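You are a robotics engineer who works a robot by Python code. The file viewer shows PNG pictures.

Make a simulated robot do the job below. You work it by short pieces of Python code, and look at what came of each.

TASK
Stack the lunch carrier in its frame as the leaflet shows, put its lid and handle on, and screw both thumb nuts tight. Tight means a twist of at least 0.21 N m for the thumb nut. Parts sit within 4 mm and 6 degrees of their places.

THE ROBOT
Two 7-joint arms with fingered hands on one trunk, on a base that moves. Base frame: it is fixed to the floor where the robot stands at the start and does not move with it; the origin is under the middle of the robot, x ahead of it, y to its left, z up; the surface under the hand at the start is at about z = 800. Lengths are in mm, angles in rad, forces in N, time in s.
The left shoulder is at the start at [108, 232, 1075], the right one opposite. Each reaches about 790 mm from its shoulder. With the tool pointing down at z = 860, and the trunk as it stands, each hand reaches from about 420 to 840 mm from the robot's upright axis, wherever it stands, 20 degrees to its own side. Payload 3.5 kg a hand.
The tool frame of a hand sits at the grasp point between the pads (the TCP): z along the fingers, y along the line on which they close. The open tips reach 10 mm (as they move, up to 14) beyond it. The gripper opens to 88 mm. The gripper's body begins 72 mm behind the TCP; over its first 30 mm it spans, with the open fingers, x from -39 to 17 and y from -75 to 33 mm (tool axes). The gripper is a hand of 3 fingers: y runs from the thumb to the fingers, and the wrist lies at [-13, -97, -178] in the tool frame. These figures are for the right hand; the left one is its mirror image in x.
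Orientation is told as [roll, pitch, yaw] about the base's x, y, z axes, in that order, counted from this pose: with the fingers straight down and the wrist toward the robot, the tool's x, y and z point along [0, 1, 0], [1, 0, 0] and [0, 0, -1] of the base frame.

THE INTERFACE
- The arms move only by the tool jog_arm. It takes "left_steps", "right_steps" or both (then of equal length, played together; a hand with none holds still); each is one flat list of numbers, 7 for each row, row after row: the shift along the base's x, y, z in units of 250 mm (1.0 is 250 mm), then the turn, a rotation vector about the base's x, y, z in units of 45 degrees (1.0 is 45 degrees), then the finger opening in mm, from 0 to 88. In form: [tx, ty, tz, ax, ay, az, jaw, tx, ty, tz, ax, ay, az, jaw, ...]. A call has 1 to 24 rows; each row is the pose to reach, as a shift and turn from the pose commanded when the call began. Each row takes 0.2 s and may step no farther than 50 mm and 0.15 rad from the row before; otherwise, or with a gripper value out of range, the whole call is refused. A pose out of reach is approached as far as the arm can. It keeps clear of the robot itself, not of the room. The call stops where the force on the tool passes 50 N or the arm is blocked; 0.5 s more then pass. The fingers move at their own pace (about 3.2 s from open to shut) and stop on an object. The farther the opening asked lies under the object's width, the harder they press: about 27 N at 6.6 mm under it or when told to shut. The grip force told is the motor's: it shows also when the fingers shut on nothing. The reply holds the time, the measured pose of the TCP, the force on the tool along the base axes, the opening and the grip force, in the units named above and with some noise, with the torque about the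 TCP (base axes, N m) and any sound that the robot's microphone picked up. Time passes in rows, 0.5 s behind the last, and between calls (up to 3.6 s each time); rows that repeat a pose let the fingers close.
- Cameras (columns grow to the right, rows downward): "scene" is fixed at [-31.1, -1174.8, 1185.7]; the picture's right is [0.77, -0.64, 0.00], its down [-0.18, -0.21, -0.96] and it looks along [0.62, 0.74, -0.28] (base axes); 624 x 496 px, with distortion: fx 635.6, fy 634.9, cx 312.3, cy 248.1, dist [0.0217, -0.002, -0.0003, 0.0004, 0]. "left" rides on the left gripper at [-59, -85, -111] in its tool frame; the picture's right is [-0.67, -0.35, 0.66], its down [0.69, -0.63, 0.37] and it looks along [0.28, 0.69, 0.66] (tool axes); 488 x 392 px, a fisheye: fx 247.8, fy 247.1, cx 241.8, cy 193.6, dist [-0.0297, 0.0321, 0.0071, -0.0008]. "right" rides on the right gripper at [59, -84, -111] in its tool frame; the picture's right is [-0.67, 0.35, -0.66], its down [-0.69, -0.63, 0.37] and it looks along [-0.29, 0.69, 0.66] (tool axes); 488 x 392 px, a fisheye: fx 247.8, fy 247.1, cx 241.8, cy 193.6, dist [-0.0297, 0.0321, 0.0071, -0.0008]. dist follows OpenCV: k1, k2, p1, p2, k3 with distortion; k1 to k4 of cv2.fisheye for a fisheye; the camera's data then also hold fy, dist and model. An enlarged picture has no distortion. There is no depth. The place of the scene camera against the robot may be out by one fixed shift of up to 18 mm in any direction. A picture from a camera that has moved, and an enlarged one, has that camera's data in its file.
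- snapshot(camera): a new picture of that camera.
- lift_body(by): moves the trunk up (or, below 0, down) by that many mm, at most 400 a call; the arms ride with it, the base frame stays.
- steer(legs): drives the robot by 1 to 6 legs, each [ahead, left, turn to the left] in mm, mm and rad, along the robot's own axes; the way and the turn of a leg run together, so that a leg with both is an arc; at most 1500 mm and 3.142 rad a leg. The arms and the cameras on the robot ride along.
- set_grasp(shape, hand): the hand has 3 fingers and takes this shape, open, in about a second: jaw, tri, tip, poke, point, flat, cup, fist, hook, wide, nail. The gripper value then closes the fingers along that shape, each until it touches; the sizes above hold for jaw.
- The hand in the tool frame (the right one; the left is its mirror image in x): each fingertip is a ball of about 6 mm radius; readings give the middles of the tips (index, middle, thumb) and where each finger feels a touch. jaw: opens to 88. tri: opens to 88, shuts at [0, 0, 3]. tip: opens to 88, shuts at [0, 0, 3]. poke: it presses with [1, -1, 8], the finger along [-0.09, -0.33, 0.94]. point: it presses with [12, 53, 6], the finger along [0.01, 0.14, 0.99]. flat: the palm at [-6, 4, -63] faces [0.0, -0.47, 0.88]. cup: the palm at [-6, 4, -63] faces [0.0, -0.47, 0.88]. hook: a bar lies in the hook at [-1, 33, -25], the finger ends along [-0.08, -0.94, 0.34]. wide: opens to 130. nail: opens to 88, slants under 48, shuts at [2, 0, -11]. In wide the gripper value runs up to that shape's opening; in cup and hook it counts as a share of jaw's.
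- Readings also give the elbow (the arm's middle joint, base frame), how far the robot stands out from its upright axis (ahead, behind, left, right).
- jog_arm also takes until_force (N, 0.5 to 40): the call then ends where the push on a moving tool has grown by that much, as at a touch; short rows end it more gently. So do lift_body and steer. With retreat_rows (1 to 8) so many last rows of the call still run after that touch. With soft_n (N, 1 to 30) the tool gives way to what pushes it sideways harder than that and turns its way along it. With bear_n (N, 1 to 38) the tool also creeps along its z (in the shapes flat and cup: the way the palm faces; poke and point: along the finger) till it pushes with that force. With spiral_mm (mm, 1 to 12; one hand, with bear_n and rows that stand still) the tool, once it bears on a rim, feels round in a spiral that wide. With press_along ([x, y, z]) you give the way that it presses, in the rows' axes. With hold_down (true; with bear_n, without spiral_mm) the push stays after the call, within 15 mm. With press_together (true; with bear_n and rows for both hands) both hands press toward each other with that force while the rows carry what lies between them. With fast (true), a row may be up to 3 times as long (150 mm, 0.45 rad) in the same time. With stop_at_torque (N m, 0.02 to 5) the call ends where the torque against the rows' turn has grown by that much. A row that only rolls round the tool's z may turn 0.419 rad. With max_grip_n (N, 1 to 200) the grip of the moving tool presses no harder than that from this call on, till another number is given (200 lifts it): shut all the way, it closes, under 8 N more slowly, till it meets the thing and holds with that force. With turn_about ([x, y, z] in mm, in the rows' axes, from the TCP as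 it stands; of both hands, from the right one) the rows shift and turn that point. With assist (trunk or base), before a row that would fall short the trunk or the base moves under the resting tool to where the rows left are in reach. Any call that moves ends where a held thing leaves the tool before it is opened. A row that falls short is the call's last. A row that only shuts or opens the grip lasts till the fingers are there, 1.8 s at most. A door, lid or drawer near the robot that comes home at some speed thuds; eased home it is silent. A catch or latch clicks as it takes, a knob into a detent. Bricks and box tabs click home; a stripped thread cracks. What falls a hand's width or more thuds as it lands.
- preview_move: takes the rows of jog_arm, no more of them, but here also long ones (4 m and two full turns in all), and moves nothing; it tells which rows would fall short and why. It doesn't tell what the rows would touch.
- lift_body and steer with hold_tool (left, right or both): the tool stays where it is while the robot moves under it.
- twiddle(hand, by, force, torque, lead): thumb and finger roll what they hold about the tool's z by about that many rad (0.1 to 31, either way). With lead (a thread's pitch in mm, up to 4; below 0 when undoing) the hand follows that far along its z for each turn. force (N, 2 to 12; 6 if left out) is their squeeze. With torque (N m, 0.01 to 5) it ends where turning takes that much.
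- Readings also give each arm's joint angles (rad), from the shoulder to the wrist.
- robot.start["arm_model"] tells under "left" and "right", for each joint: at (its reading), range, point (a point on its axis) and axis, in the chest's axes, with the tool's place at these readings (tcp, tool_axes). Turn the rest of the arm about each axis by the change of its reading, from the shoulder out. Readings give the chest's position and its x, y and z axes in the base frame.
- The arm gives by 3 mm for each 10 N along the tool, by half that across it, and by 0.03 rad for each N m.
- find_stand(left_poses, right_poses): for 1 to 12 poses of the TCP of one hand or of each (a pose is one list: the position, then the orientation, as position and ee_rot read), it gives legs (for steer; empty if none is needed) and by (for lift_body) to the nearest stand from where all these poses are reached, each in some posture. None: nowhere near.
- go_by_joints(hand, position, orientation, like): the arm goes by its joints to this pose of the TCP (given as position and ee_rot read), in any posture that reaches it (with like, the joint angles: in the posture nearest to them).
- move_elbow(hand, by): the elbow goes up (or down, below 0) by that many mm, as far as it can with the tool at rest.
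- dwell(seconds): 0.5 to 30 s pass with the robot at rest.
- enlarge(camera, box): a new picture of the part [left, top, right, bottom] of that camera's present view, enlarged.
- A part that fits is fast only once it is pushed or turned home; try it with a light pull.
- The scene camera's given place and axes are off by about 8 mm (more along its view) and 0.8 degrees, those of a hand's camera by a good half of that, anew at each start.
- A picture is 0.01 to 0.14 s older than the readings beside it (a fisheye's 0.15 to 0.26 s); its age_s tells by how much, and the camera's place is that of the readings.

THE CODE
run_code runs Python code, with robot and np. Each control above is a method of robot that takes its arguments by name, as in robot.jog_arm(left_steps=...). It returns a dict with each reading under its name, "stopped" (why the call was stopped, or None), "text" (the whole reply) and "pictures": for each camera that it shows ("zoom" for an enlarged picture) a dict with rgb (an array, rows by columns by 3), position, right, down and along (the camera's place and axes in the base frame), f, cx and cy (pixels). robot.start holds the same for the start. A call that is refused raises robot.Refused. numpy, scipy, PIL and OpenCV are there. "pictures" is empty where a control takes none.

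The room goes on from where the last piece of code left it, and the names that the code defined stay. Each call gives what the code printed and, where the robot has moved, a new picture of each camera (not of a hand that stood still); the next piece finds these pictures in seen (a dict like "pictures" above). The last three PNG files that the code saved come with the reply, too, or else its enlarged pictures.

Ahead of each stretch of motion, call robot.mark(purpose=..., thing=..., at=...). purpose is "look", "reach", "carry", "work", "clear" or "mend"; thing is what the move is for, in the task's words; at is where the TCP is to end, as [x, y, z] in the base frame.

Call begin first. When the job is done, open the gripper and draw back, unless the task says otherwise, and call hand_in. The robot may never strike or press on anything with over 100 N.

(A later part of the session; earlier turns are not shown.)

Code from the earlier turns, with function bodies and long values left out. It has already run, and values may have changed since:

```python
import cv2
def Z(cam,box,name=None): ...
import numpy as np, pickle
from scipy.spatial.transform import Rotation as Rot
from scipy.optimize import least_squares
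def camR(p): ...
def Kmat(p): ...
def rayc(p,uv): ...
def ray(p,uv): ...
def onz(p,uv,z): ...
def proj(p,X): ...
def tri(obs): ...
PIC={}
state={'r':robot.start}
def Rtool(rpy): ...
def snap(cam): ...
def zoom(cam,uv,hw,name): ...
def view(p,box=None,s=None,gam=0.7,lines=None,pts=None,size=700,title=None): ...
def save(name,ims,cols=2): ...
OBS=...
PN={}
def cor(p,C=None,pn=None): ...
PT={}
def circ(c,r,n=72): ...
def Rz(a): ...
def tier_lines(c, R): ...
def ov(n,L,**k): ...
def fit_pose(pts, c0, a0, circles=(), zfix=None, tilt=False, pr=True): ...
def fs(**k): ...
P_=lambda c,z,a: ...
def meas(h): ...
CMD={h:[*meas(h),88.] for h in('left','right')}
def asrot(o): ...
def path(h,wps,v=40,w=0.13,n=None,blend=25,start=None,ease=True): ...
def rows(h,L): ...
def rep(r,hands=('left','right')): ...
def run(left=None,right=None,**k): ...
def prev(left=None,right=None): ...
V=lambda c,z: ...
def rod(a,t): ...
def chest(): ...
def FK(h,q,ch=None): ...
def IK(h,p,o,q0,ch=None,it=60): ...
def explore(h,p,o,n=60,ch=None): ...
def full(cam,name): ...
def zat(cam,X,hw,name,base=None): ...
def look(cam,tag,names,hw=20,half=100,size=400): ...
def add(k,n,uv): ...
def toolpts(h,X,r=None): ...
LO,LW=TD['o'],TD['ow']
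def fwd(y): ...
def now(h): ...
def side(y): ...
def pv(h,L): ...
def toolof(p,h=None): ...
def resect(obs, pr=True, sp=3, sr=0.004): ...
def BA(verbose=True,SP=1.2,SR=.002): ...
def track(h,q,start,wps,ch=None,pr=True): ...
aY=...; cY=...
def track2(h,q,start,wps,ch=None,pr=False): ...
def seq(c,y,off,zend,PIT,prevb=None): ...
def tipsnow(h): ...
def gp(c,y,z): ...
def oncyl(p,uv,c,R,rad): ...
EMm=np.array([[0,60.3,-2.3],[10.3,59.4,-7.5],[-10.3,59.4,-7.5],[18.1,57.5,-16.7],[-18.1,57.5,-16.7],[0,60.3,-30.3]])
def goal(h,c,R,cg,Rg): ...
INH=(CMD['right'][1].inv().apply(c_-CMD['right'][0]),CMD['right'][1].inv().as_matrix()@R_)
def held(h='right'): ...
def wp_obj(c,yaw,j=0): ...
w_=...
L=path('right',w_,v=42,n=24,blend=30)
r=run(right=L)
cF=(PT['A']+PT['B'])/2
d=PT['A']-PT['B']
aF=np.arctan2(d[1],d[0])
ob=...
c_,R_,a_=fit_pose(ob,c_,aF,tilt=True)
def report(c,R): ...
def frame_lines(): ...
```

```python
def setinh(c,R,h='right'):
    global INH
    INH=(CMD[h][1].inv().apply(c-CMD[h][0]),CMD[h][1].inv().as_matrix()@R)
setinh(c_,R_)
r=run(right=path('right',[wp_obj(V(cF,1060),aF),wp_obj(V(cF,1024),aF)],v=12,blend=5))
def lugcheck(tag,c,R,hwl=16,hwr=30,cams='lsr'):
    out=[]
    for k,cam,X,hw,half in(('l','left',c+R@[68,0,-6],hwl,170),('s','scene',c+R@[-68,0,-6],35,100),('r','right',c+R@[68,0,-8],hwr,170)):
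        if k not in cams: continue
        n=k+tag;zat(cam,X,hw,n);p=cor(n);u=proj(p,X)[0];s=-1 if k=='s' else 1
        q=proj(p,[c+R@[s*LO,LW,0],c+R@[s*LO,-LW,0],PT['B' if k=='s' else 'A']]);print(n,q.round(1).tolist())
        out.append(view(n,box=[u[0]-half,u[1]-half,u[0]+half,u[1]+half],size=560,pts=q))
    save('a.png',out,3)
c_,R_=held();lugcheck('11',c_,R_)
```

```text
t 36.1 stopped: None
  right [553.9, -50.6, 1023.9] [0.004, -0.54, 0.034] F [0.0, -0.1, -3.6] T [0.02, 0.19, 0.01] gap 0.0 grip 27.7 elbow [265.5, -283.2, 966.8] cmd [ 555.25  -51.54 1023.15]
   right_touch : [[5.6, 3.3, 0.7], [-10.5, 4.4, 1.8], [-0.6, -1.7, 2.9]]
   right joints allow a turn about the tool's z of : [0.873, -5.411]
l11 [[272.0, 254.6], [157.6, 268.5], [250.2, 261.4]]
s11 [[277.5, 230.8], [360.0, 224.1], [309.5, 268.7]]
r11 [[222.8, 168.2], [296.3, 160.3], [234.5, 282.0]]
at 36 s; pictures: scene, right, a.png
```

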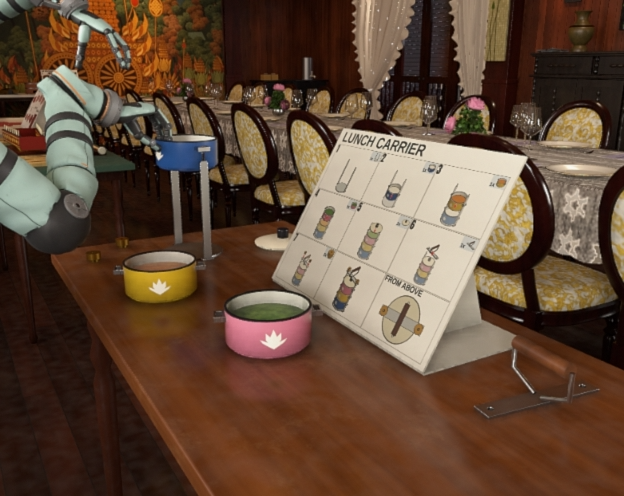

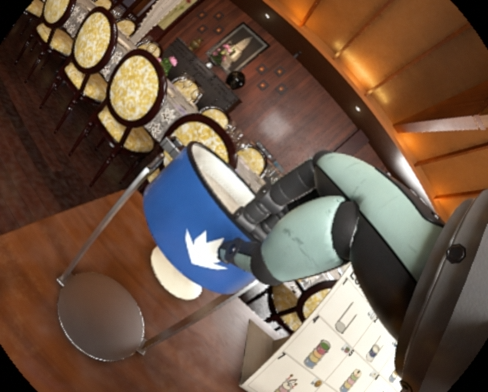

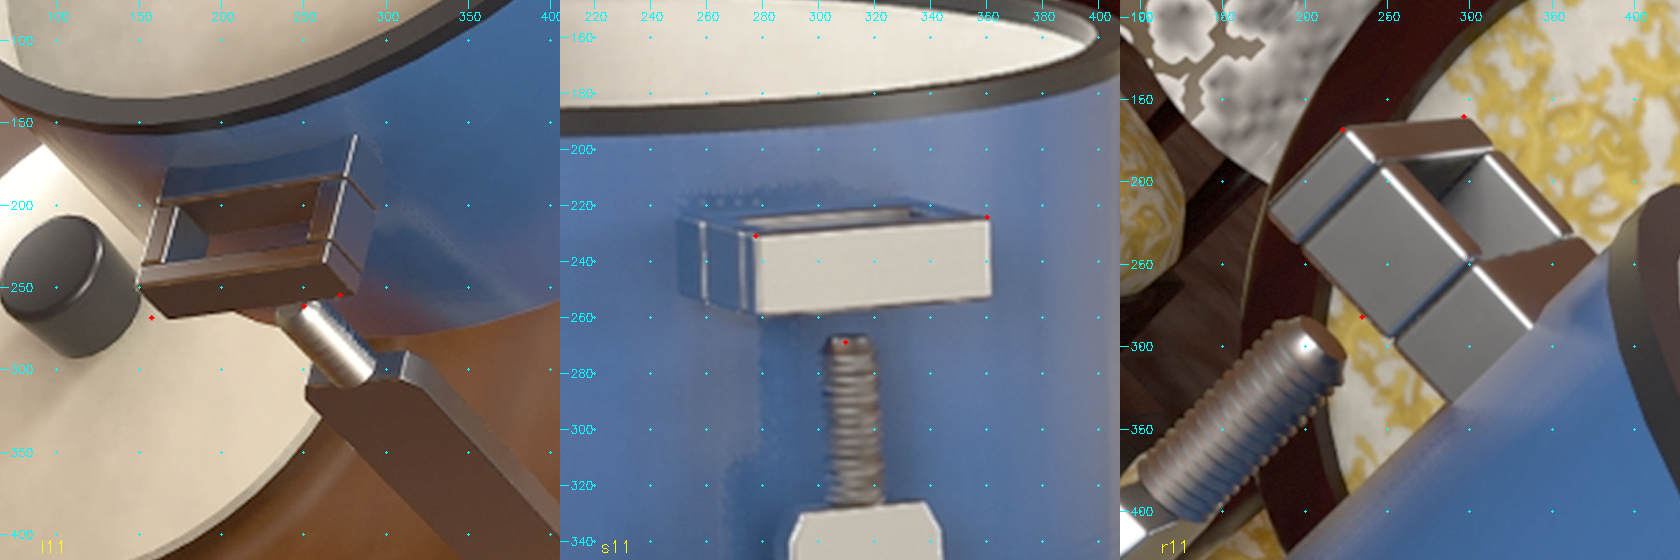

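```python
def localfix(n,X,uv):
    p0=PIC[n];key=(p0['cam'],p0['t']);PN.pop(key,None)
    p=cor(n);d=ray(p,uv)[0];v=X-p['position'];e=v-d*(v@d)
    PN[key]=np.r_[camR(p0).T@e,0,0,0];print(n,'local shift',e)
def lugfit(tag,l,s,r_,c0,R0_):
    ob=[]
    for k,pk in(('l',l),('s',s),('r',r_)):
        if pk is None: continue
        n=k+tag;sg=-1 if k=='s' else 1
        if pk[2] is not None: localfix(n,PT['B' if k=='s' else 'A'],pk[2])
        ob+=[(n,(sg*LO,w_,0),uv) for w_,uv in((LW,pk[0]),(-LW,pk[1])) if uv is not None]
    cp={n:cor(n) for n,_,_ in ob}
    def f(x):
        R=Rot.from_rotvec(x[3:]).as_matrix()@R0_;res=[]
        for n,m,uv in ob:
            d=ray(cp[n],uv)[0];v=R@np.array(m)+c0+x[:3]-cp[n]['position'];res+=list((v-d*(v@d))/.2)
        return np.r_[res,x[:3]/3,x[3:]/.03]
    s_=least_squares(f,np.zeros(6),x_scale=[1,1,1,.01,.01,.01]);x=s_.x
    c=c0+x[:3];R=Rot.from_rotvec(x[3:]).as_matrix()@R0_
    print('dc',x[:3],'drot',np.degrees(x[3:]),'res',np.abs(s_.fun[:-6]).max()*.2);report(c,R);return c,R
c_,R_=lugfit('11',[(260.9,233),(150.4,248.1),(244.5,265.1)],[(277.5,231),(360.5,224),(310,267.3)],[(224.7,168.2),(299.4,162.1),(213.8,295.7)],*held())
```

```text
l11 local shift [-1.02 -0.7  -0.15]
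s11 local shift [-0.15  0.03 -0.37]
r11 local shift [ 0.92 -0.45  2.55]
dc [-1.4  -1.7   1.95] drot [1.63 0.25 0.2 ] res 0.7973549798831456
A slot - stud (along, across, up) [-1.73  1.54  8.58]
B slot - stud (along, across, up) [-1.5   1.08  4.79]
at 36 s; pictures: none, as the robot has not moved
```

```python
lugcheck('12',*held());print(now('right')[0],toolof(PIC['r11'])[0],now('left')[0],toolof(PIC['l11'])[0],toolof(PIC['l10'])[0],toolof(PIC['r10'])[0],toolof(PIC['r10_lug'])[0])
```

```text
l12 [[273.6, 258.0], [159.6, 271.7], [252.1, 264.6]]
s12 [[278.0, 229.3], [360.5, 222.7], [310.0, 267.3]]
r12 [[223.8, 169.0], [299.6, 159.4], [237.3, 281.0]]
[ 555.02  -50.42 1022.73] [ 555.02  -50.42 1022.73] [ 559.55  192.09 1170.3 ] [ 559.55  192.09 1170.3 ] [ 559.64  192.26 1170.2 ] [ 557.2   -47.43 1072.92] [ 557.2   -47.43 1072.92]
at 36 s; pictures: a.png
```

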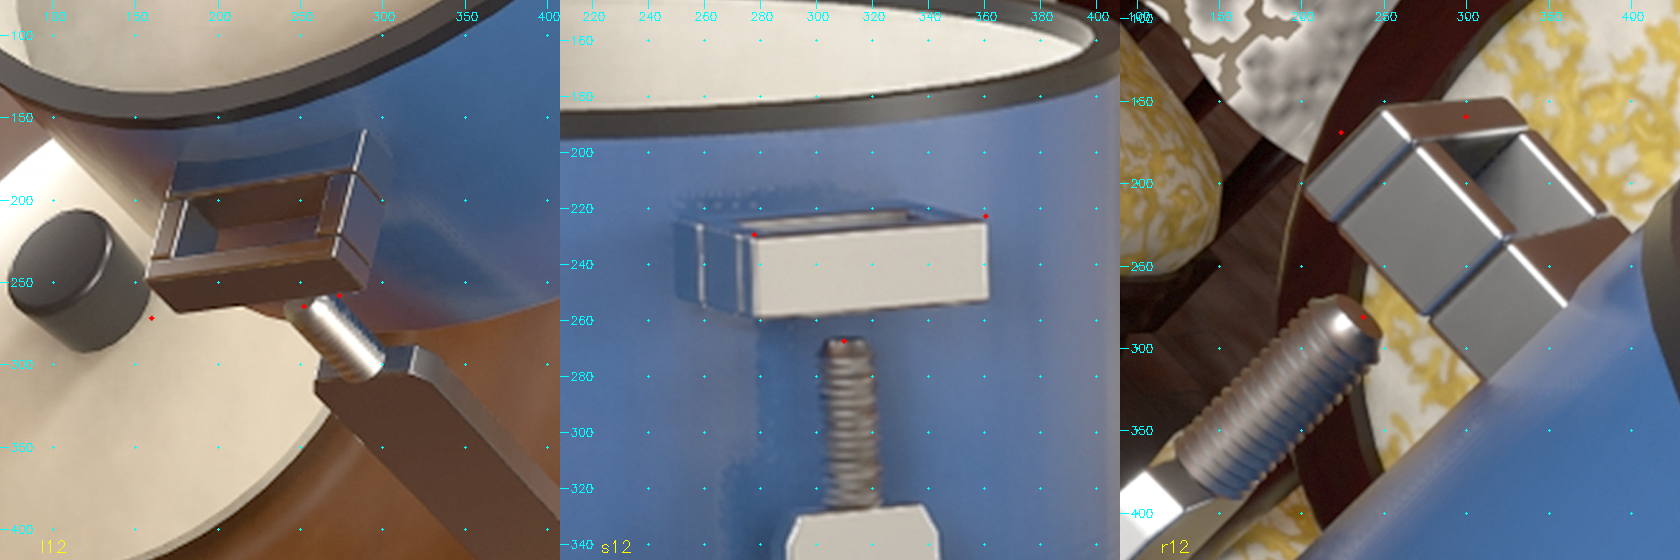

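```python
nL=np.cross(PT['Ltl']-PT['Lbl'],PT['Lbr']-PT['Lbl']);nL/=np.linalg.norm(nL)
NORM={k:nL for k in('Lbl','Ltl','Lbr','Li1','Li2')};NORM.update({k:np.array([0,0,1.]) for k in('n1','n2','H1','knob','A','B','tB1')})
SIZE=dict(A=2.6,B=2.6,n1=5,n2=5,knob=12,H1=5,tB1=4)
def match(pn,X,pr_,uvr,nrm,size,Xr=None,Rr=np.eye(3),search=45):
    # template from picture pr_ round uvr, warped into picture pn
    Xr=X if Xr is None else Xr
    u0=proj(pn,X)[0];dd=X-pn['position'];sc=pn['f']/(dd@pn['along']);hs=int(max(8,min(70,size*sc)))
    g=np.mgrid[-hs:hs+1,-hs:hs+1][::-1].reshape(2,-1).T+u0
    d=ray(pn,g);W=pn['position']+d*((dd@nrm)/(d@nrm))[:,None]
    m=(proj(pr_,(W-X)@Rr.T+Xr)-proj(pr_,Xr)[0]+uvr).reshape(2*hs+1,2*hs+1,2).astype(np.float32)
    G=lambda im:cv2.GaussianBlur(np.sqrt(im.astype(np.float32)),(0,0),.8)
    T=cv2.remap(G(pr_['rgb']),m[...,0],m[...,1],cv2.INTER_LINEAR)
    I=cv2.getRectSubPix(G(pn['rgb']),(2*(hs+search)+1,)*2,tuple(map(float,u0)))
    C=cv2.matchTemplate(I,T,cv2.TM_CCOEFF_NORMED);_,mx,_,(x,y)=cv2.minMaxLoc(C)
    if min(x,y)<1 or max(x,y)>=2*search: return u0,0
    sub=lambda a,b,c:0.5*(a-c)/(a-2*b+c)
    return u0+[x-search+sub(*C[y,x-1:x+2]),y-search+sub(*C[y-1:y+2,x])],mx
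def autores(cam,tag,names,extra=(),thr=.75):
    full(cam,tag);obs=list(extra);PN.pop((cam,PIC[tag]['t']),None)
    for k in names:
        u=proj(cor(tag),PT[k])[0]
        if not(8<u[0]<480 and 8<u[1]<384): continue
        n=tag+'_'+k;zat(cam,PT[k],20,n,tag);pn=cor(n);dn=PT[k]-pn['position'];dn/=np.linalg.norm(dn)
        refs=sorted(OBS[k],key=lambda o:-(ray(cor(o[0]),o[1])[0]@dn))[:3]
        uv,sc=max([match(pn,PT[k],cor(m),np.array(uvr),NORM[k],SIZE.get(k,6)) for m,uvr in refs],key=lambda t:t[1])
        print(k,'%.2f'%sc,uv-proj(pn,PT[k])[0],end='; ')
        if sc>thr: obs.append((n,PT[k],uv))
    print();resect(obs,sp=1.5,sr=.003);return obs
PN.pop(('scene',36.1),None)
autores('left','l13',['n1','n2','knob','tB1','Lbl','Ltl'],[('l11',PT['A'],(244.5,265.1))])
autores('right','r13',['tB1','Lbl','Ltl'],[('r11',PT['A'],(213.8,295.7))])
c_,R_=lugfit('11',[(260.9,233),(150.4,248.1),None],[(277.5,231),(360.5,224),None],[(224.7,168.2),(299.4,162.1),None],*held())
zat('scene',c_+[0,0,-20],36,'s13');zat('left',c_+[0,0,-10],45,'l13w')
save('a.png',[ov(n,tier_lines(c_,R_)+frame_lines(),size=750) for n in('s13','l13w')])
```

```text
n1 0.99 [-9.54 -4.64]; n2 1.00 [-11.3   -3.03]; knob 1.00 [-3.17 -2.08]; tB1 0.99 [-5.92 -1.11]; Lbl 0.80 [  7.2 -36.5]; Ltl 1.00 [-3.91  1.21]; 
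shift(base) [-7.38 -7.27  3.07] rot deg [ 1.   -0.56  0.48] res 3.8202482981166668
tB1 0.99 [-16.08  12.74]; Ltl 1.00 [-9.25  7.93]; 
shift(base) [ 1.14 -0.35  2.38] rot deg [-0.03 -0.01 -0.03] res 0.07221012882939348
dc [-2.62 -2.45  2.61] drot [1.76 0.21 0.88] res 1.2683910308519017
A slot - stud (along, across, up) [-2.56  3.5   9.4 ]
B slot - stud (along, across, up) [-2.31  1.42  5.29]
at 36 s; pictures: a.png
```

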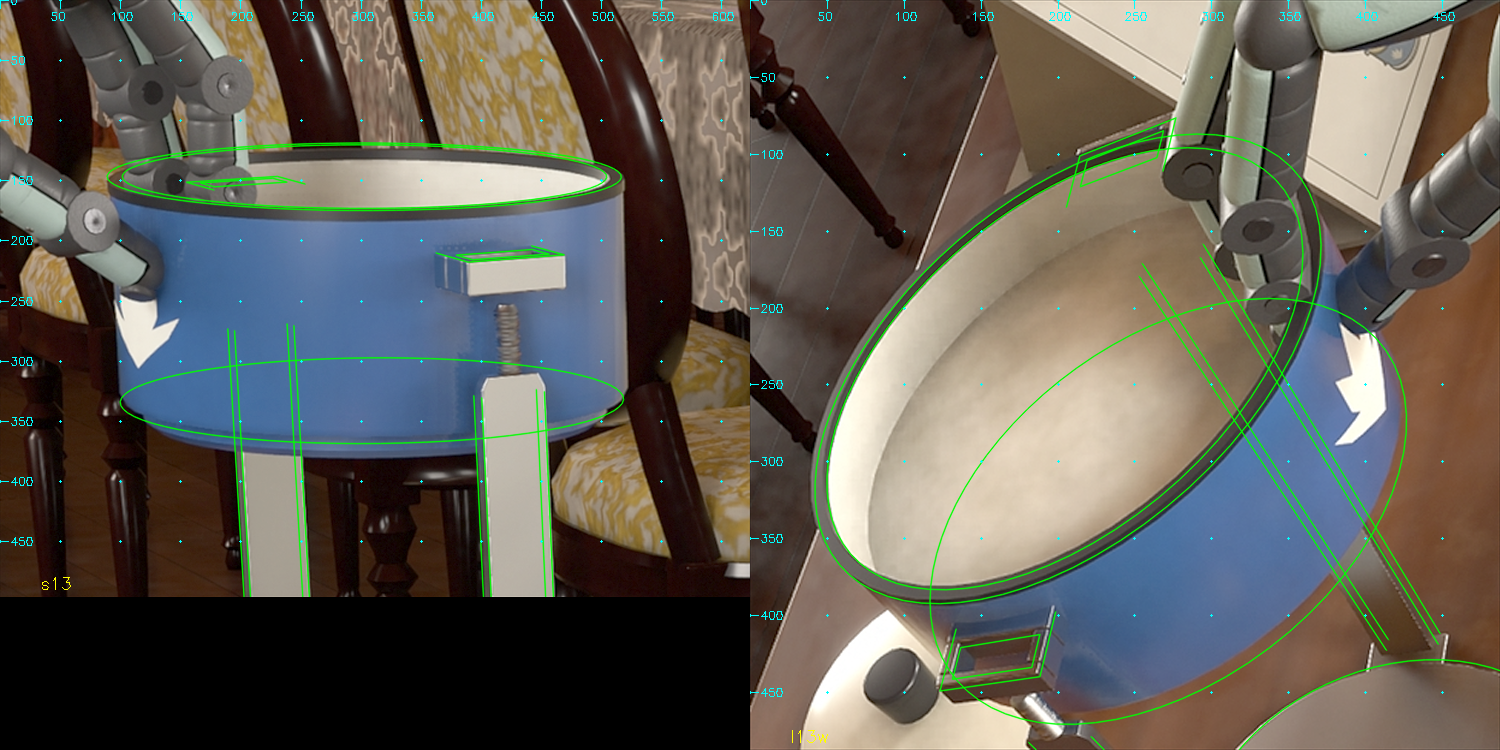

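```python
autores('left','l13',['n1','n2','knob','tB1','Ltl'],[('l11',PT['A'],(244.5,265.1))],thr=.93)
c_,R_=lugfit('11',[(260.9,233),(150.4,248.1),None],[(277.5,231),(360.5,224),None],[(224.7,168.2),(299.4,162.1),None],*held())
for a1,a2 in(((260.9,233),(224.7,168.2)),((150.4,248.1),(299.4,162.1)),((244.5,265.1),(213.8,295.7))):
    X,e=tri([(cor('l11'),a1),(cor('r11'),a2)]);print((X-PT['A'])@Rz(aF),e)
save('a.png',[ov(n,tier_lines(c_,R_),size=560) for n in('l11','r11','l13w')],3)
```

```text
n1 0.99 [-9.53 -4.64]; n2 1.00 [-11.3   -3.02]; knob 1.00 [-3.17 -2.08]; tB1 0.99 [-5.92 -1.1 ]; Ltl 1.00 [-3.91  1.21]; 
shift(base) [-1.9  -0.63  2.08] rot deg [0.23 0.02 0.04] res 0.22903862905442907
dc [-1.18 -1.71  2.05] drot [1.42 0.23 0.16] res 0.7638581659164139
A slot - stud (along, across, up) [-1.74  1.27  8.44]
B slot - stud (along, across, up) [-1.52  0.9   5.13]
[ 4.98 13.22 15.7 ] [1. 1.]
[  4.83 -10.62  15.57] [0.78 0.78]
[ 0.05 -0.26 -0.21] [0.1 0.1]
at 36 s; pictures: a.png
```

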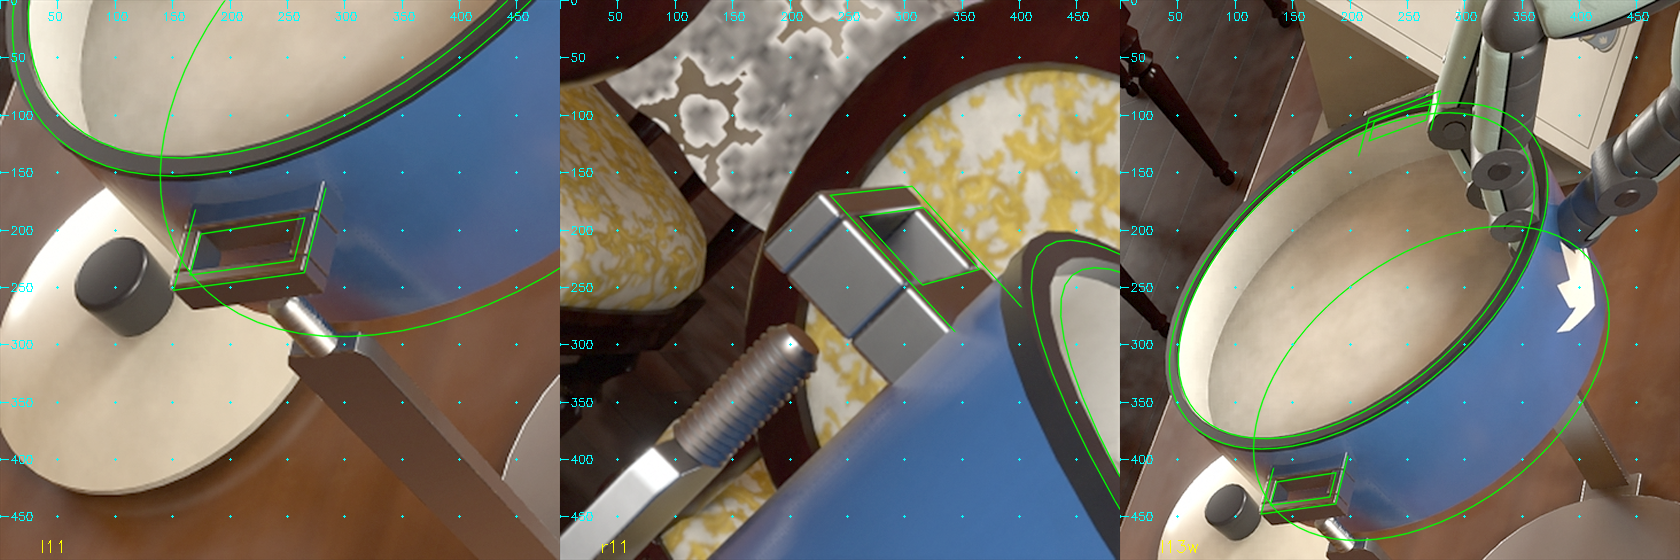

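```python
autores('left','l13',['n1','n2','knob','tB1','Ltl'],thr=.93)
print(proj(cor('l11'),PT['A']))
c_,R_=lugfit('11',[(260.9,233),(150.4,248.1),None],[(277.5,231),(360.5,224),None],[(224.7,168.2),(299.4,162.1),None],*held())
PN[('left',36.1)]=PN[('left',34.6)];print(proj(cor('l11'),PT['A']))
c_,R_=lugfit('11',[(260.9,233),(150.4,248.1),None],[(277.5,231),(360.5,224),None],[(224.7,168.2),(299.4,162.1),None],*held())
```

```text
n1 0.99 [-9.53 -4.64]; n2 1.00 [-11.3   -3.01]; knob 1.00 [-3.18 -2.08]; tB1 0.99 [-5.92 -1.11]; Ltl 1.00 [-3.92  1.22]; 
shift(base) [-1.64  0.45  0.96] rot deg [0.08 0.03 0.02] res 0.1451586577995272
[[244.26 260.51]]
dc [-1.05 -1.46  1.9 ] drot [1.33 0.23 0.17] res 0.5386301381722376
A slot - stud (along, across, up) [-1.49  1.17  8.17]
B slot - stud (along, across, up) [-1.28  0.77  5.08]
[[244.59 259.31]]
dc [-0.94 -1.37  1.83] drot [1.29 0.24 0.13] res 0.4687157316726278
A slot - stud (along, across, up) [-1.39  1.02  8.06]
B slot - stud (along, across, up) [-1.18  0.72  5.07]
at 36 s; pictures: 251_zoom.png, 252_zoom.png, 253_zoom.png
```

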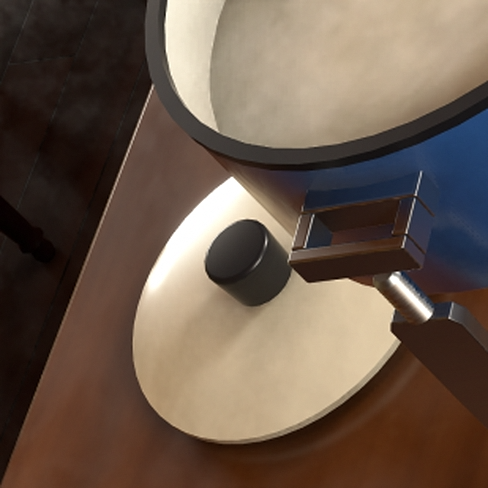

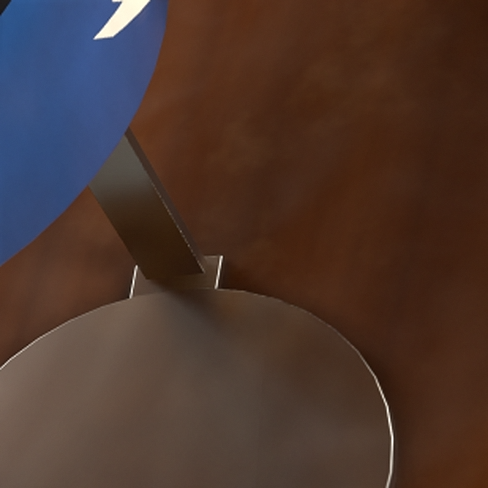

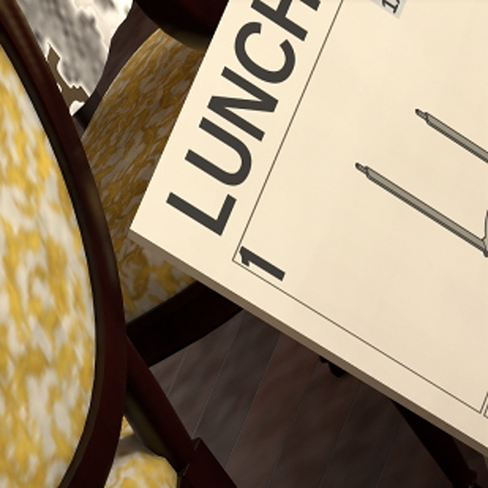

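```python
setinh(c_,R_)
r=run(right=path('right',[wp_obj(V(cF,1023.5),aF)],n=2,ease=False)+path('right',[wp_obj(V(cF,984),aF)],v=4,start=wp_obj(V(cF,1023.5),aF)),until_force=2.5)
lugcheck('14',*held())
```

```text
t 39.2 stopped: None
  right [555.7, -50.0, 981.8] [-0.026, -0.544, 0.049] F [0.7, 0.1, -3.8] T [-0.01, 0.21, 0.02] gap 0.0 grip 27.5 elbow [249.5, -290.8, 954.4] cmd [556.2  -50.09 981.16]
   right_touch : [[5.4, 4.4, -0.4], [-10.5, 4.3, 2.0], [0.5, -1.4, 3.4]]
   right joints allow a turn about the tool's z of : [0.873, -5.585]
l14 [[279.2, 257.3], [168.5, 265.6], [164.3, 163.1]]
s14 [[277.8, 232.0], [359.6, 223.8], [302.7, 120.0]]
r14 [[229.4, 163.0], [298.9, 158.1], [499.5, 29.1]]
at 39 s; pictures: scene, right, a.png
```

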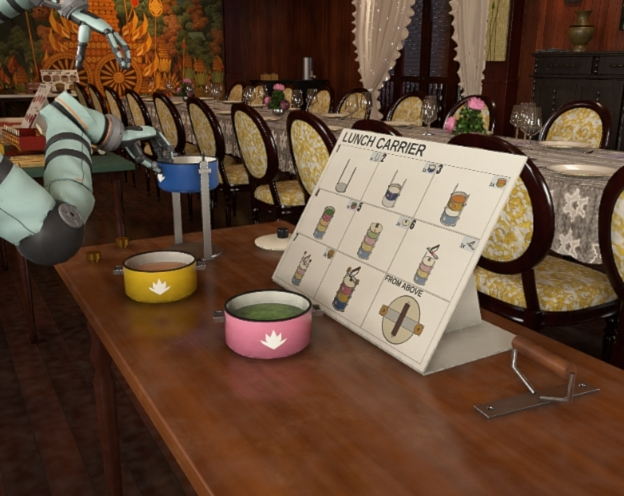

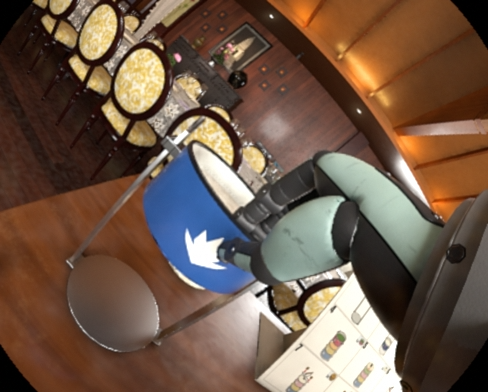

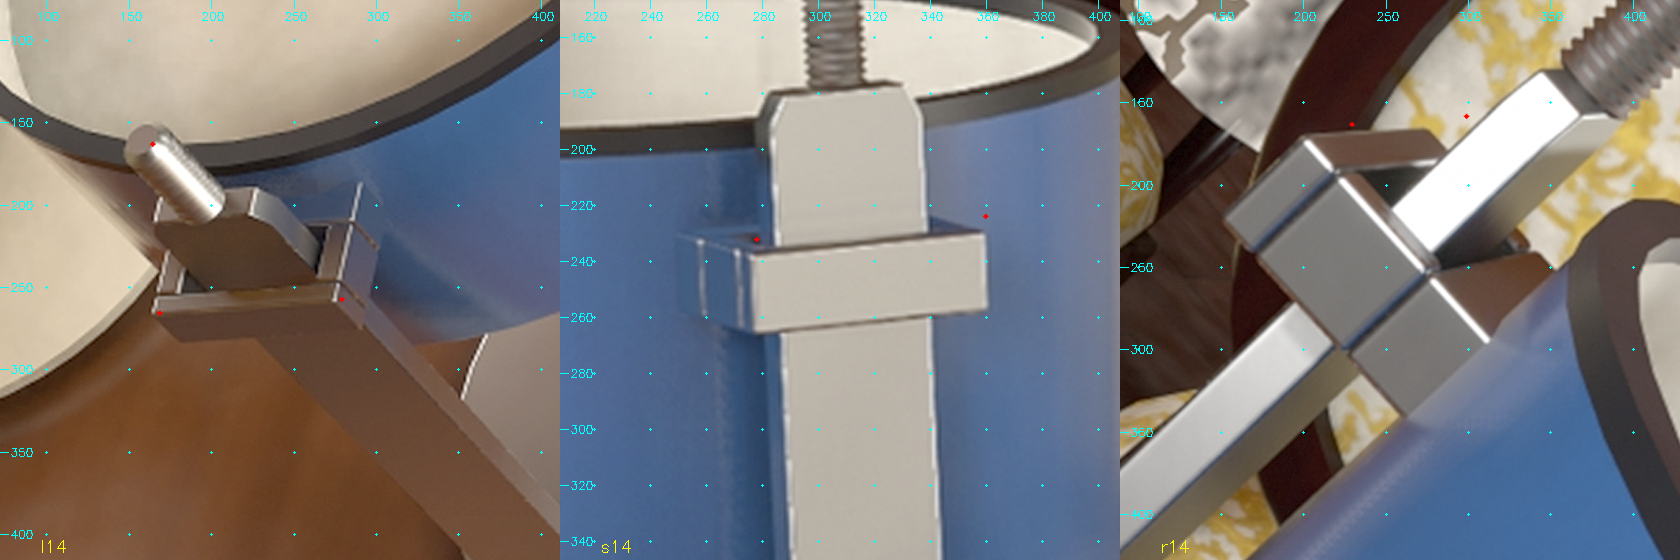

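```python
r=run(right=path('right',[wp_obj(V(cF,848),aF)],v=10),until_force=3.5)
print(held()[0])
zat('scene',V(cF,850),36,'s15');zat('left',V(cF,850),40,'l15')
save('a.png',[ov(n,tier_lines(V(cF,850),aF),size=560) for n in('s15','l15')])
```

```text
t 45.4 stopped: stopped in row 16 (right hand): the force on the tool changed by as much as was asked; the commanded pose now lies on the row's line, as far along as the tool got
  right [555.3, -50.8, 850.9] [-0.026, -0.544, 0.049] F [0.1, -0.7, -2.7] T [-0.03, 0.21, -0.03] gap 0.0 grip 26.8 elbow [222.1, -307.5, 933.7] cmd [555.3 -50.8 850.9]
   right_touch : [[4.7, 2.4, -0.3], [-10.5, 2.3, 2.3], [0.7, -2.4, 4.4]]
   right joints allow a turn about the tool's z of : [0.873, -3.84]
   stopped in row 16 (right hand) : the force on the tool changed by as much as was asked; the commanded pose now lies on the row's line, as far along as the tool got
[615.33 -46.55 853.7 ]
at 45 s; pictures: scene, right, a.png
```

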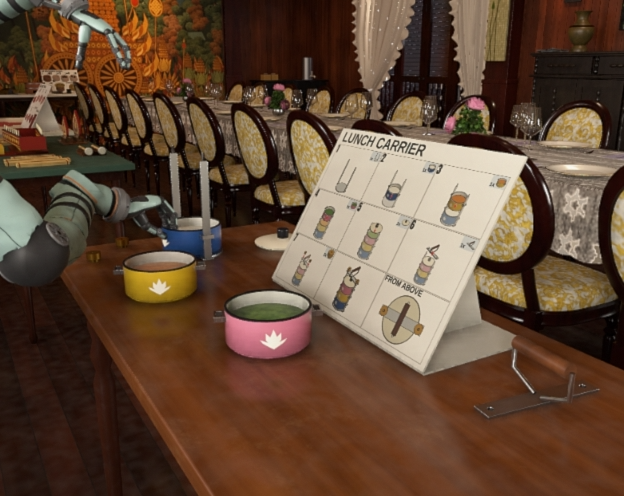

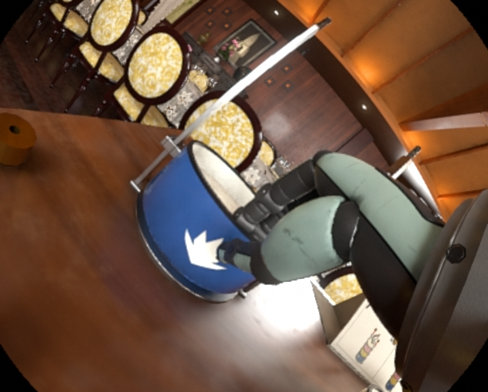

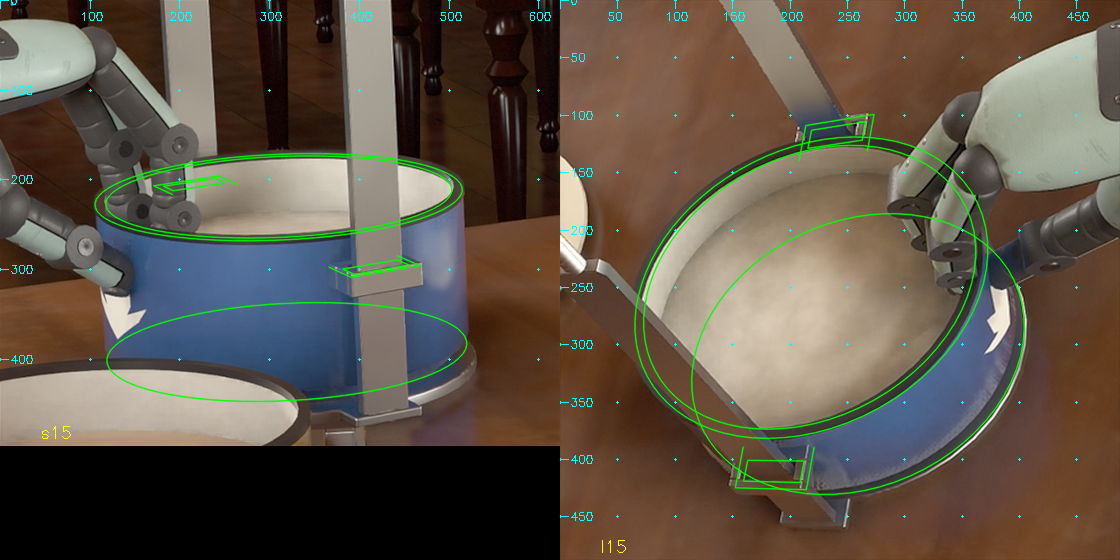

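```python
zl=PT['Y1a'][2]
cP,RP,aP=fit_pose([('s_P',(-LO,-LW,0),(31,226)),('s_P',(LO,-LW,0),(595,188)),('r0_P',(-LO,-LW,0),(133,371))],[460,-510,zl],-.4,zfix=zl)
cY,RY,aY=fit_pose([('r0_Y1',(-LO,LW,0),(201,190)),('r0_Y1',(-LO,-LW,0),(235,305)),('r0_Y2',(LO,LW,0),(274,169)),('r0_Y2',(LO,-LW,0),(317,283))],cY,aY,zfix=zl)
yF=aF-np.pi/2;yY=aY+np.pi/2;yP=aP+np.pi/2
q0=np.array(state['r']['right_joint angles']);print(q0,chest()[0])
def seq2(c,y,off,zend,P1=-.45,P2=-.56,p0=None):
    a,b=y+off,yF+off;p0=CMD['right'][0] if p0 is None else p0
    w=[(p0+[0,0,45],[0,-.54,.05],16)]
    if c[1]<-400: w+=[(gp([560,-280],a/2,960),[0,P1,a/2],22)]
    else: w+=[(gp([540,-150],a/2,910),[0,P1,a*.55],22)]
    w+=[(gp(c,a,890),[0,P1,a],22),(gp(c,a,845),[0,P1,a],22),(gp(c,a,930),[0,P2,a],0)]
    if c[1]<-400: w+=[(gp([560,-260],.6*a+.4*b,1060),[0,P2,.6*a+.4*b],0)]
    else: w+=[(gp([520,-190],.8*a+.2*b,1080),[0,P2,.8*a+.2*b],0)]
    return w+[(gp(cF,b,1090),[0,P2,b],0),(gp(cF,b,zend),[0,P2,b],0)]
for of in(-.5,-.25,0,.25,.5):
    for nm,c,y,ze in(('Y',cY,yY,900),('P',cP,yP,955)):
        w_=seq2(c,y,of,ze);qq,tx,m=track2('right',q0,CMD['right'],w_);print(of,nm,tx,qq,pv('right',w_)[:110])
```

```text
fit [ 466.41 -506.56  846.03] yaw,tilts [-29.97   0.     0.  ] rms 0.24 max 0.46
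fit [ 451.17 -223.38  846.  ] yaw,tilts [-29.98  -0.    -0.  ] rms 0.02 max 0.05
[ 0.63  0.37 -0.87  1.71 -0.05 -1.34  1.56] [   6.7    0.7 1177.5]
-0.5 Y m0.02(j6@6) ez939 sv0.24 [ 1.15  0.14 -1.21  1.3   0.73 -2.37  2.63] every row is in reach
-0.5 P fail@6 [-0.75  2.57  0.54  2.28  2.86  1.16 -1.02] every row is in reach
-0.25 Y m0.14(j4@6) ez939 sv0.14 [ 1.11  0.34 -1.26  1.58  0.58 -2.13  2.41] every row is in reach
-0.25 P fail@6 [ 2.38  1.21 -2.57  2.31  2.86  1.04 -1.05] every row is in reach
0 Y m0.22(j4@6) ez939 sv0.10 [ 1.6   0.52 -1.9   1.77  0.76 -1.76  2.74] every row is in reach
0 P fail@3 [ 0.88  1.17 -1.81  0.27 -0.28  2.06  0.3 ] right hand would fall short: row 4 (row 4: the arm is stretched; short by 30.0 mm and 0.0 rad; another posture
0.25 Y m0.33(j4@6) ez939 sv0.13 [ 1.34  0.74 -1.65  1.86  0.33 -1.42  2.3 ] every row is in reach
0.25 P fail@2 [ 1.    1.07 -1.95  0.11 -0.42  2.32  0.18] right hand would fall short: row 3, 4, 5 (row 3: the arm is stretched; short by 41.0 mm and 0.105 rad; another
0.5 Y m0.43(j4@6) ez939 sv0.15 [ 1.13  0.88 -1.41  1.85  0.08 -0.93  1.88] every row is in reach
0.5 P fail@2 [ 1.12  1.12 -1.89  0.32 -0.51  2.2   0.22] right hand would fall short: row 3, 4, 5, 6 (row 3: the arm is stretched; short by 80.0 mm and 0.227 rad; anot
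at 45 s; pictures: scene
```

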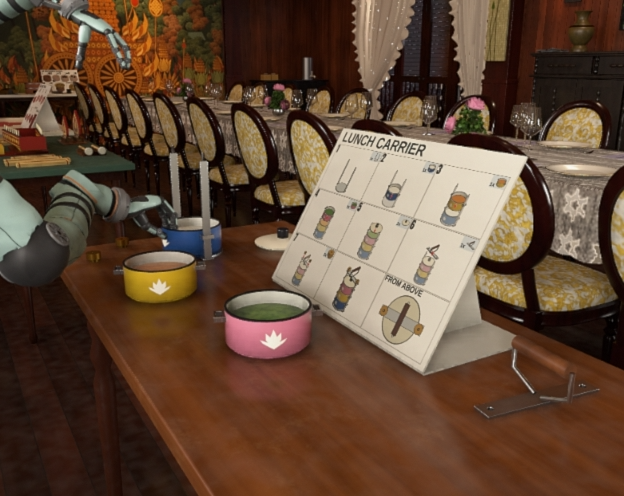

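```python
p0=CMD['right'][0].copy()
robot.mark(purpose='clear',thing='blue tier',at=(p0+[0,0,45]).tolist())
r=run(right=[(p0-[0,0,.7],CMD['right'][1],0.),(p0-[0,0,.7],CMD['right'][1],22.)])
OFF=.12;a=yY+OFF;P1=-.45
robot.mark(purpose='reach',thing='yellow tier',at=gp(cY,a,845).tolist())
w_=[(p0+[-3,0,52],None,22),(gp([535,-150],a/2,915),[0,P1,a*.55],22),(gp(cY,a,895),[0,P1,a],22),(gp(cY,a,876),[0,P1,a],22)]
L=path('right',w_,blend=16);print(len(L))
r=run(right=L);print(r['right_joint angles'])
zat('scene',gp(cY,a,860),36,'s16');zat('left',gp(cY,a,860),22,'l16')
save('a.png',[ov(n,tier_lines(cY,aY),size=560,pts=proj(cor(n),tipsnow('right'))) for n in('s16','l16')])
```

```text
t 46.7 stopped: None
  right [557.4, -50.0, 848.7] [-0.025, -0.542, 0.048] F [0.1, 0.7, 0.3] T [-0.01, -0.01, 0.03] gap 21.4 grip 0.1 elbow [222.3, -307.0, 932.3] cmd [555.3 -50.8 850.2]
   right joints allow a turn about the tool's z of : [0.873, -3.84]
13
t 50.5 stopped: None
  right [428.6, -277.0, 874.9] [0.0, -0.45, 1.167] F [-0.2, -0.2, -0.3] T [-0.01, -0.02, -0.02] gap 23.3 grip 0.0 elbow [190.0, -509.3, 1201.8] cmd [ 427.82 -278.1   876.  ]
   right joints allow a turn about the tool's z of : [0.524, -4.014]
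[1.223, 1.504, -1.833, 1.784, 0.147, 0.688, 0.639]
at 51 s; pictures: scene, right, a.png
```

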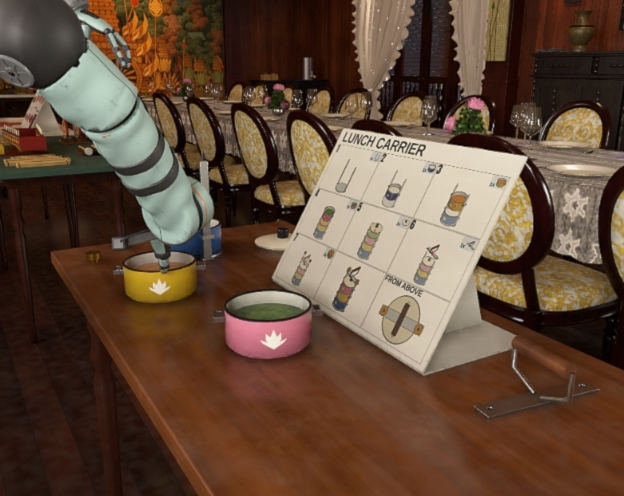

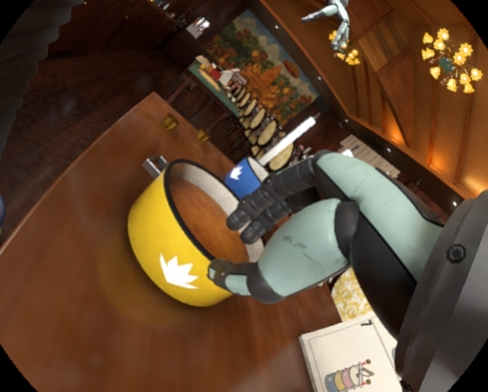

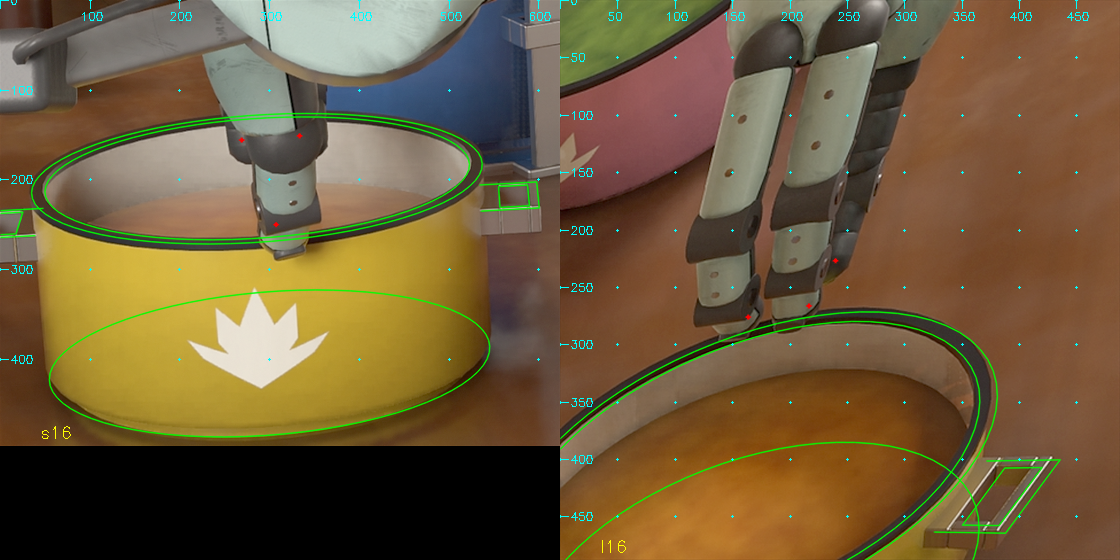

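```python
q0=np.array(state['r']['right_joint angles'])
for of2 in(0.12,0.0,-.05):
    w_=seq2(cY,yY,OFF,900)[3:6]+seq2(cY,yY,of2,900)[6:]
    print(track2('right',q0,CMD['right'],w_,pr=of2==0)[1],pv('right',w_))
```

```text
m0.27(j4@3) ez1162 sv0.12 every row is in reach
   [ 1.15  1.43 -1.81  1.7   0.18  0.71  0.57] elbow [ 198.28 -506.76 1177.68] wr [ 374.84 -434.43  962.89]
   [ 1.26  1.6  -1.8   1.83  0.14  0.79  0.65] elbow [ 166.92 -518.1  1218.72] wr [ 370.16 -445.42 1029.11]
   [ 1.76  1.7  -1.86  2.01  0.01  0.39  1.41] elbow [ 150.43 -511.14 1276.12] wr [ 391.34 -388.31 1179.07]
   [ 1.92  0.75 -1.67  1.98  1.13 -1.78  2.49] elbow [ 341.7  -306.77 1287.13] wr [ 379.92  -39.44 1189.1 ]
   [ 1.58  0.52 -1.88  1.77  0.75 -1.77  2.72] elbow [ 362.5  -273.98 1164.06] wr [379.94 -39.4  999.12]
m0.25(j4@3) ez1164 sv0.12 every row is in reach
m0.23(j7@4) ez1164 sv0.12 every row is in reach
at 51 s; pictures: scene
```

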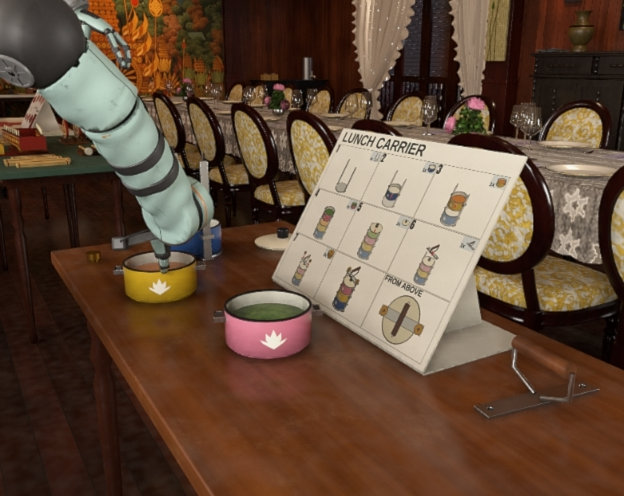

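```python
r=run(right=path('right',[(gp(cY,a,845),None,22)],v=10))
r=run(right=[(CMD['right'][0],CMD['right'][1],0.)]*2)
assert r['right_grasp_force']>20
robot.mark(purpose='carry',thing='yellow tier',at=gp(cF,yF+OFF,900).tolist())
r=run(right=path('right',[(gp(cY,a,852),[0,-.55,a],0),(gp(cY,a,875),[0,-.55,a],0)],v=9,w=.07,blend=4))
c_,R_=cY+[0,0,30],Rz(aY+np.pi)
def inhand_view(tag,c,R,hs=45):
    zat('right',c+R@[68,0,0],26,'r'+tag+'_lug');zat('right',c+R@[0,60,-18],32,'r'+tag+'_em');zat('scene',c+[0,0,-15],hs,'s'+tag)
    save('a.png',[ov('s'+tag,tier_lines(c,R),s=1),view('r'+tag+'_lug',s=1),view('r'+tag+'_em',s=1)],3)
inhand_view('17',c_,R_)
```

```text
t 51.8 stopped: None
  right [428.3, -276.9, 843.4] [0.002, -0.454, 1.167] F [-0.1, 0.2, 0.0] T [0.0, 0.0, 0.01] gap 23.3 grip 0.2 elbow [198.4, -506.0, 1178.5] cmd [ 427.82 -278.1   845.  ]
   right joints allow a turn about the tool's z of : [0.524, -4.014]
t 53.7 stopped: None
  right [428.1, -277.6, 846.2] [-0.001, -0.456, 1.167] F [0.1, -0.2, 7.6] T [0.0, -0.1, -0.04] gap 2.0 grip 10.7 elbow [196.5, -507.5, 1180.1] cmd [ 427.82 -278.1   845.  ]
   left_mean force : [0.11, 0.11, -0.2]
   right_mean force : [0.13, 0.51, 3.95]
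   right_touch : [[5.3, 0.7, 0.8], [-8.5, 3.5, 9.0], [0.1, -4.7, 4.7]]
   right joints allow a turn about the tool's z of : [0.524, -4.014]
Traceback (most recent call last):
  File "code56", line 4, in <module>
    assert r['right_grasp_force']>20
           ^^^^^^^^^^^^^^^^^^^^^^^^^
AssertionError
at 54 s; pictures: scene, right
```

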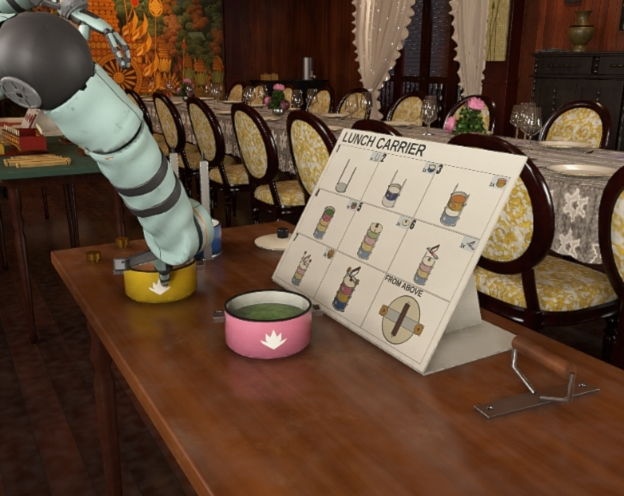

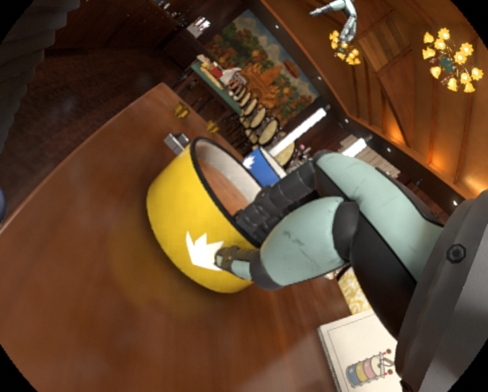

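```python
robot.mark(purpose='carry',thing='yellow tier',at=gp(cF,yF+OFF,900).tolist())
r=run(right=path('right',[(gp(cY,a,850),[0,-.48,a],0)],n=3));print(r['right_fingertips'])
c_,R_=cY+[0,0,4],Rz(aY+np.pi)
if r['right_grasp_force']>22:
    r=run(right=path('right',[(gp(cY,a,858),[0,-.55,a],0),(gp(cY,a,875),[0,-.55,a],0)],v=9,w=.07,blend=4));print(r['right_fingertips']);c_=cY+[0,0,30]
def inhand_view(tag,c,R,hs=45):
    zat('right',c+R@[68,0,0],26,'r'+tag+'_lug');zat('right',c+R@[0,60,-18],32,'r'+tag+'_em');zat('scene',c+[0,0,-15],hs,'s'+tag)
    save('a.png',[view('s'+tag,s=1),view('r'+tag+'_lug',s=1),view('r'+tag+'_em',s=1)],3)
inhand_view('17',c_,R_)
```

```text
t 54.8 stopped: None
  right [429.7, -278.3, 848.1] [-0.001, -0.478, 1.166] F [-0.1, 0.0, -2.2] T [-0.13, 0.07, -0.02] gap 0.7 grip 19.6 elbow [193.9, -508.7, 1177.5] cmd [ 427.82 -278.1   850.  ]
   right_touch : [[4.2, 0.1, 0.9], [-7.8, 1.1, 5.5], [-1.1, -5.1, 3.9]]
   right joints allow a turn about the tool's z of : [0.524, -4.014]
[[5.0, 3.0, 3.3], [-8.2, 3.8, 2.6], [-0.8, -8.0, 2.2]]
at 55 s; pictures: scene, a.png
```

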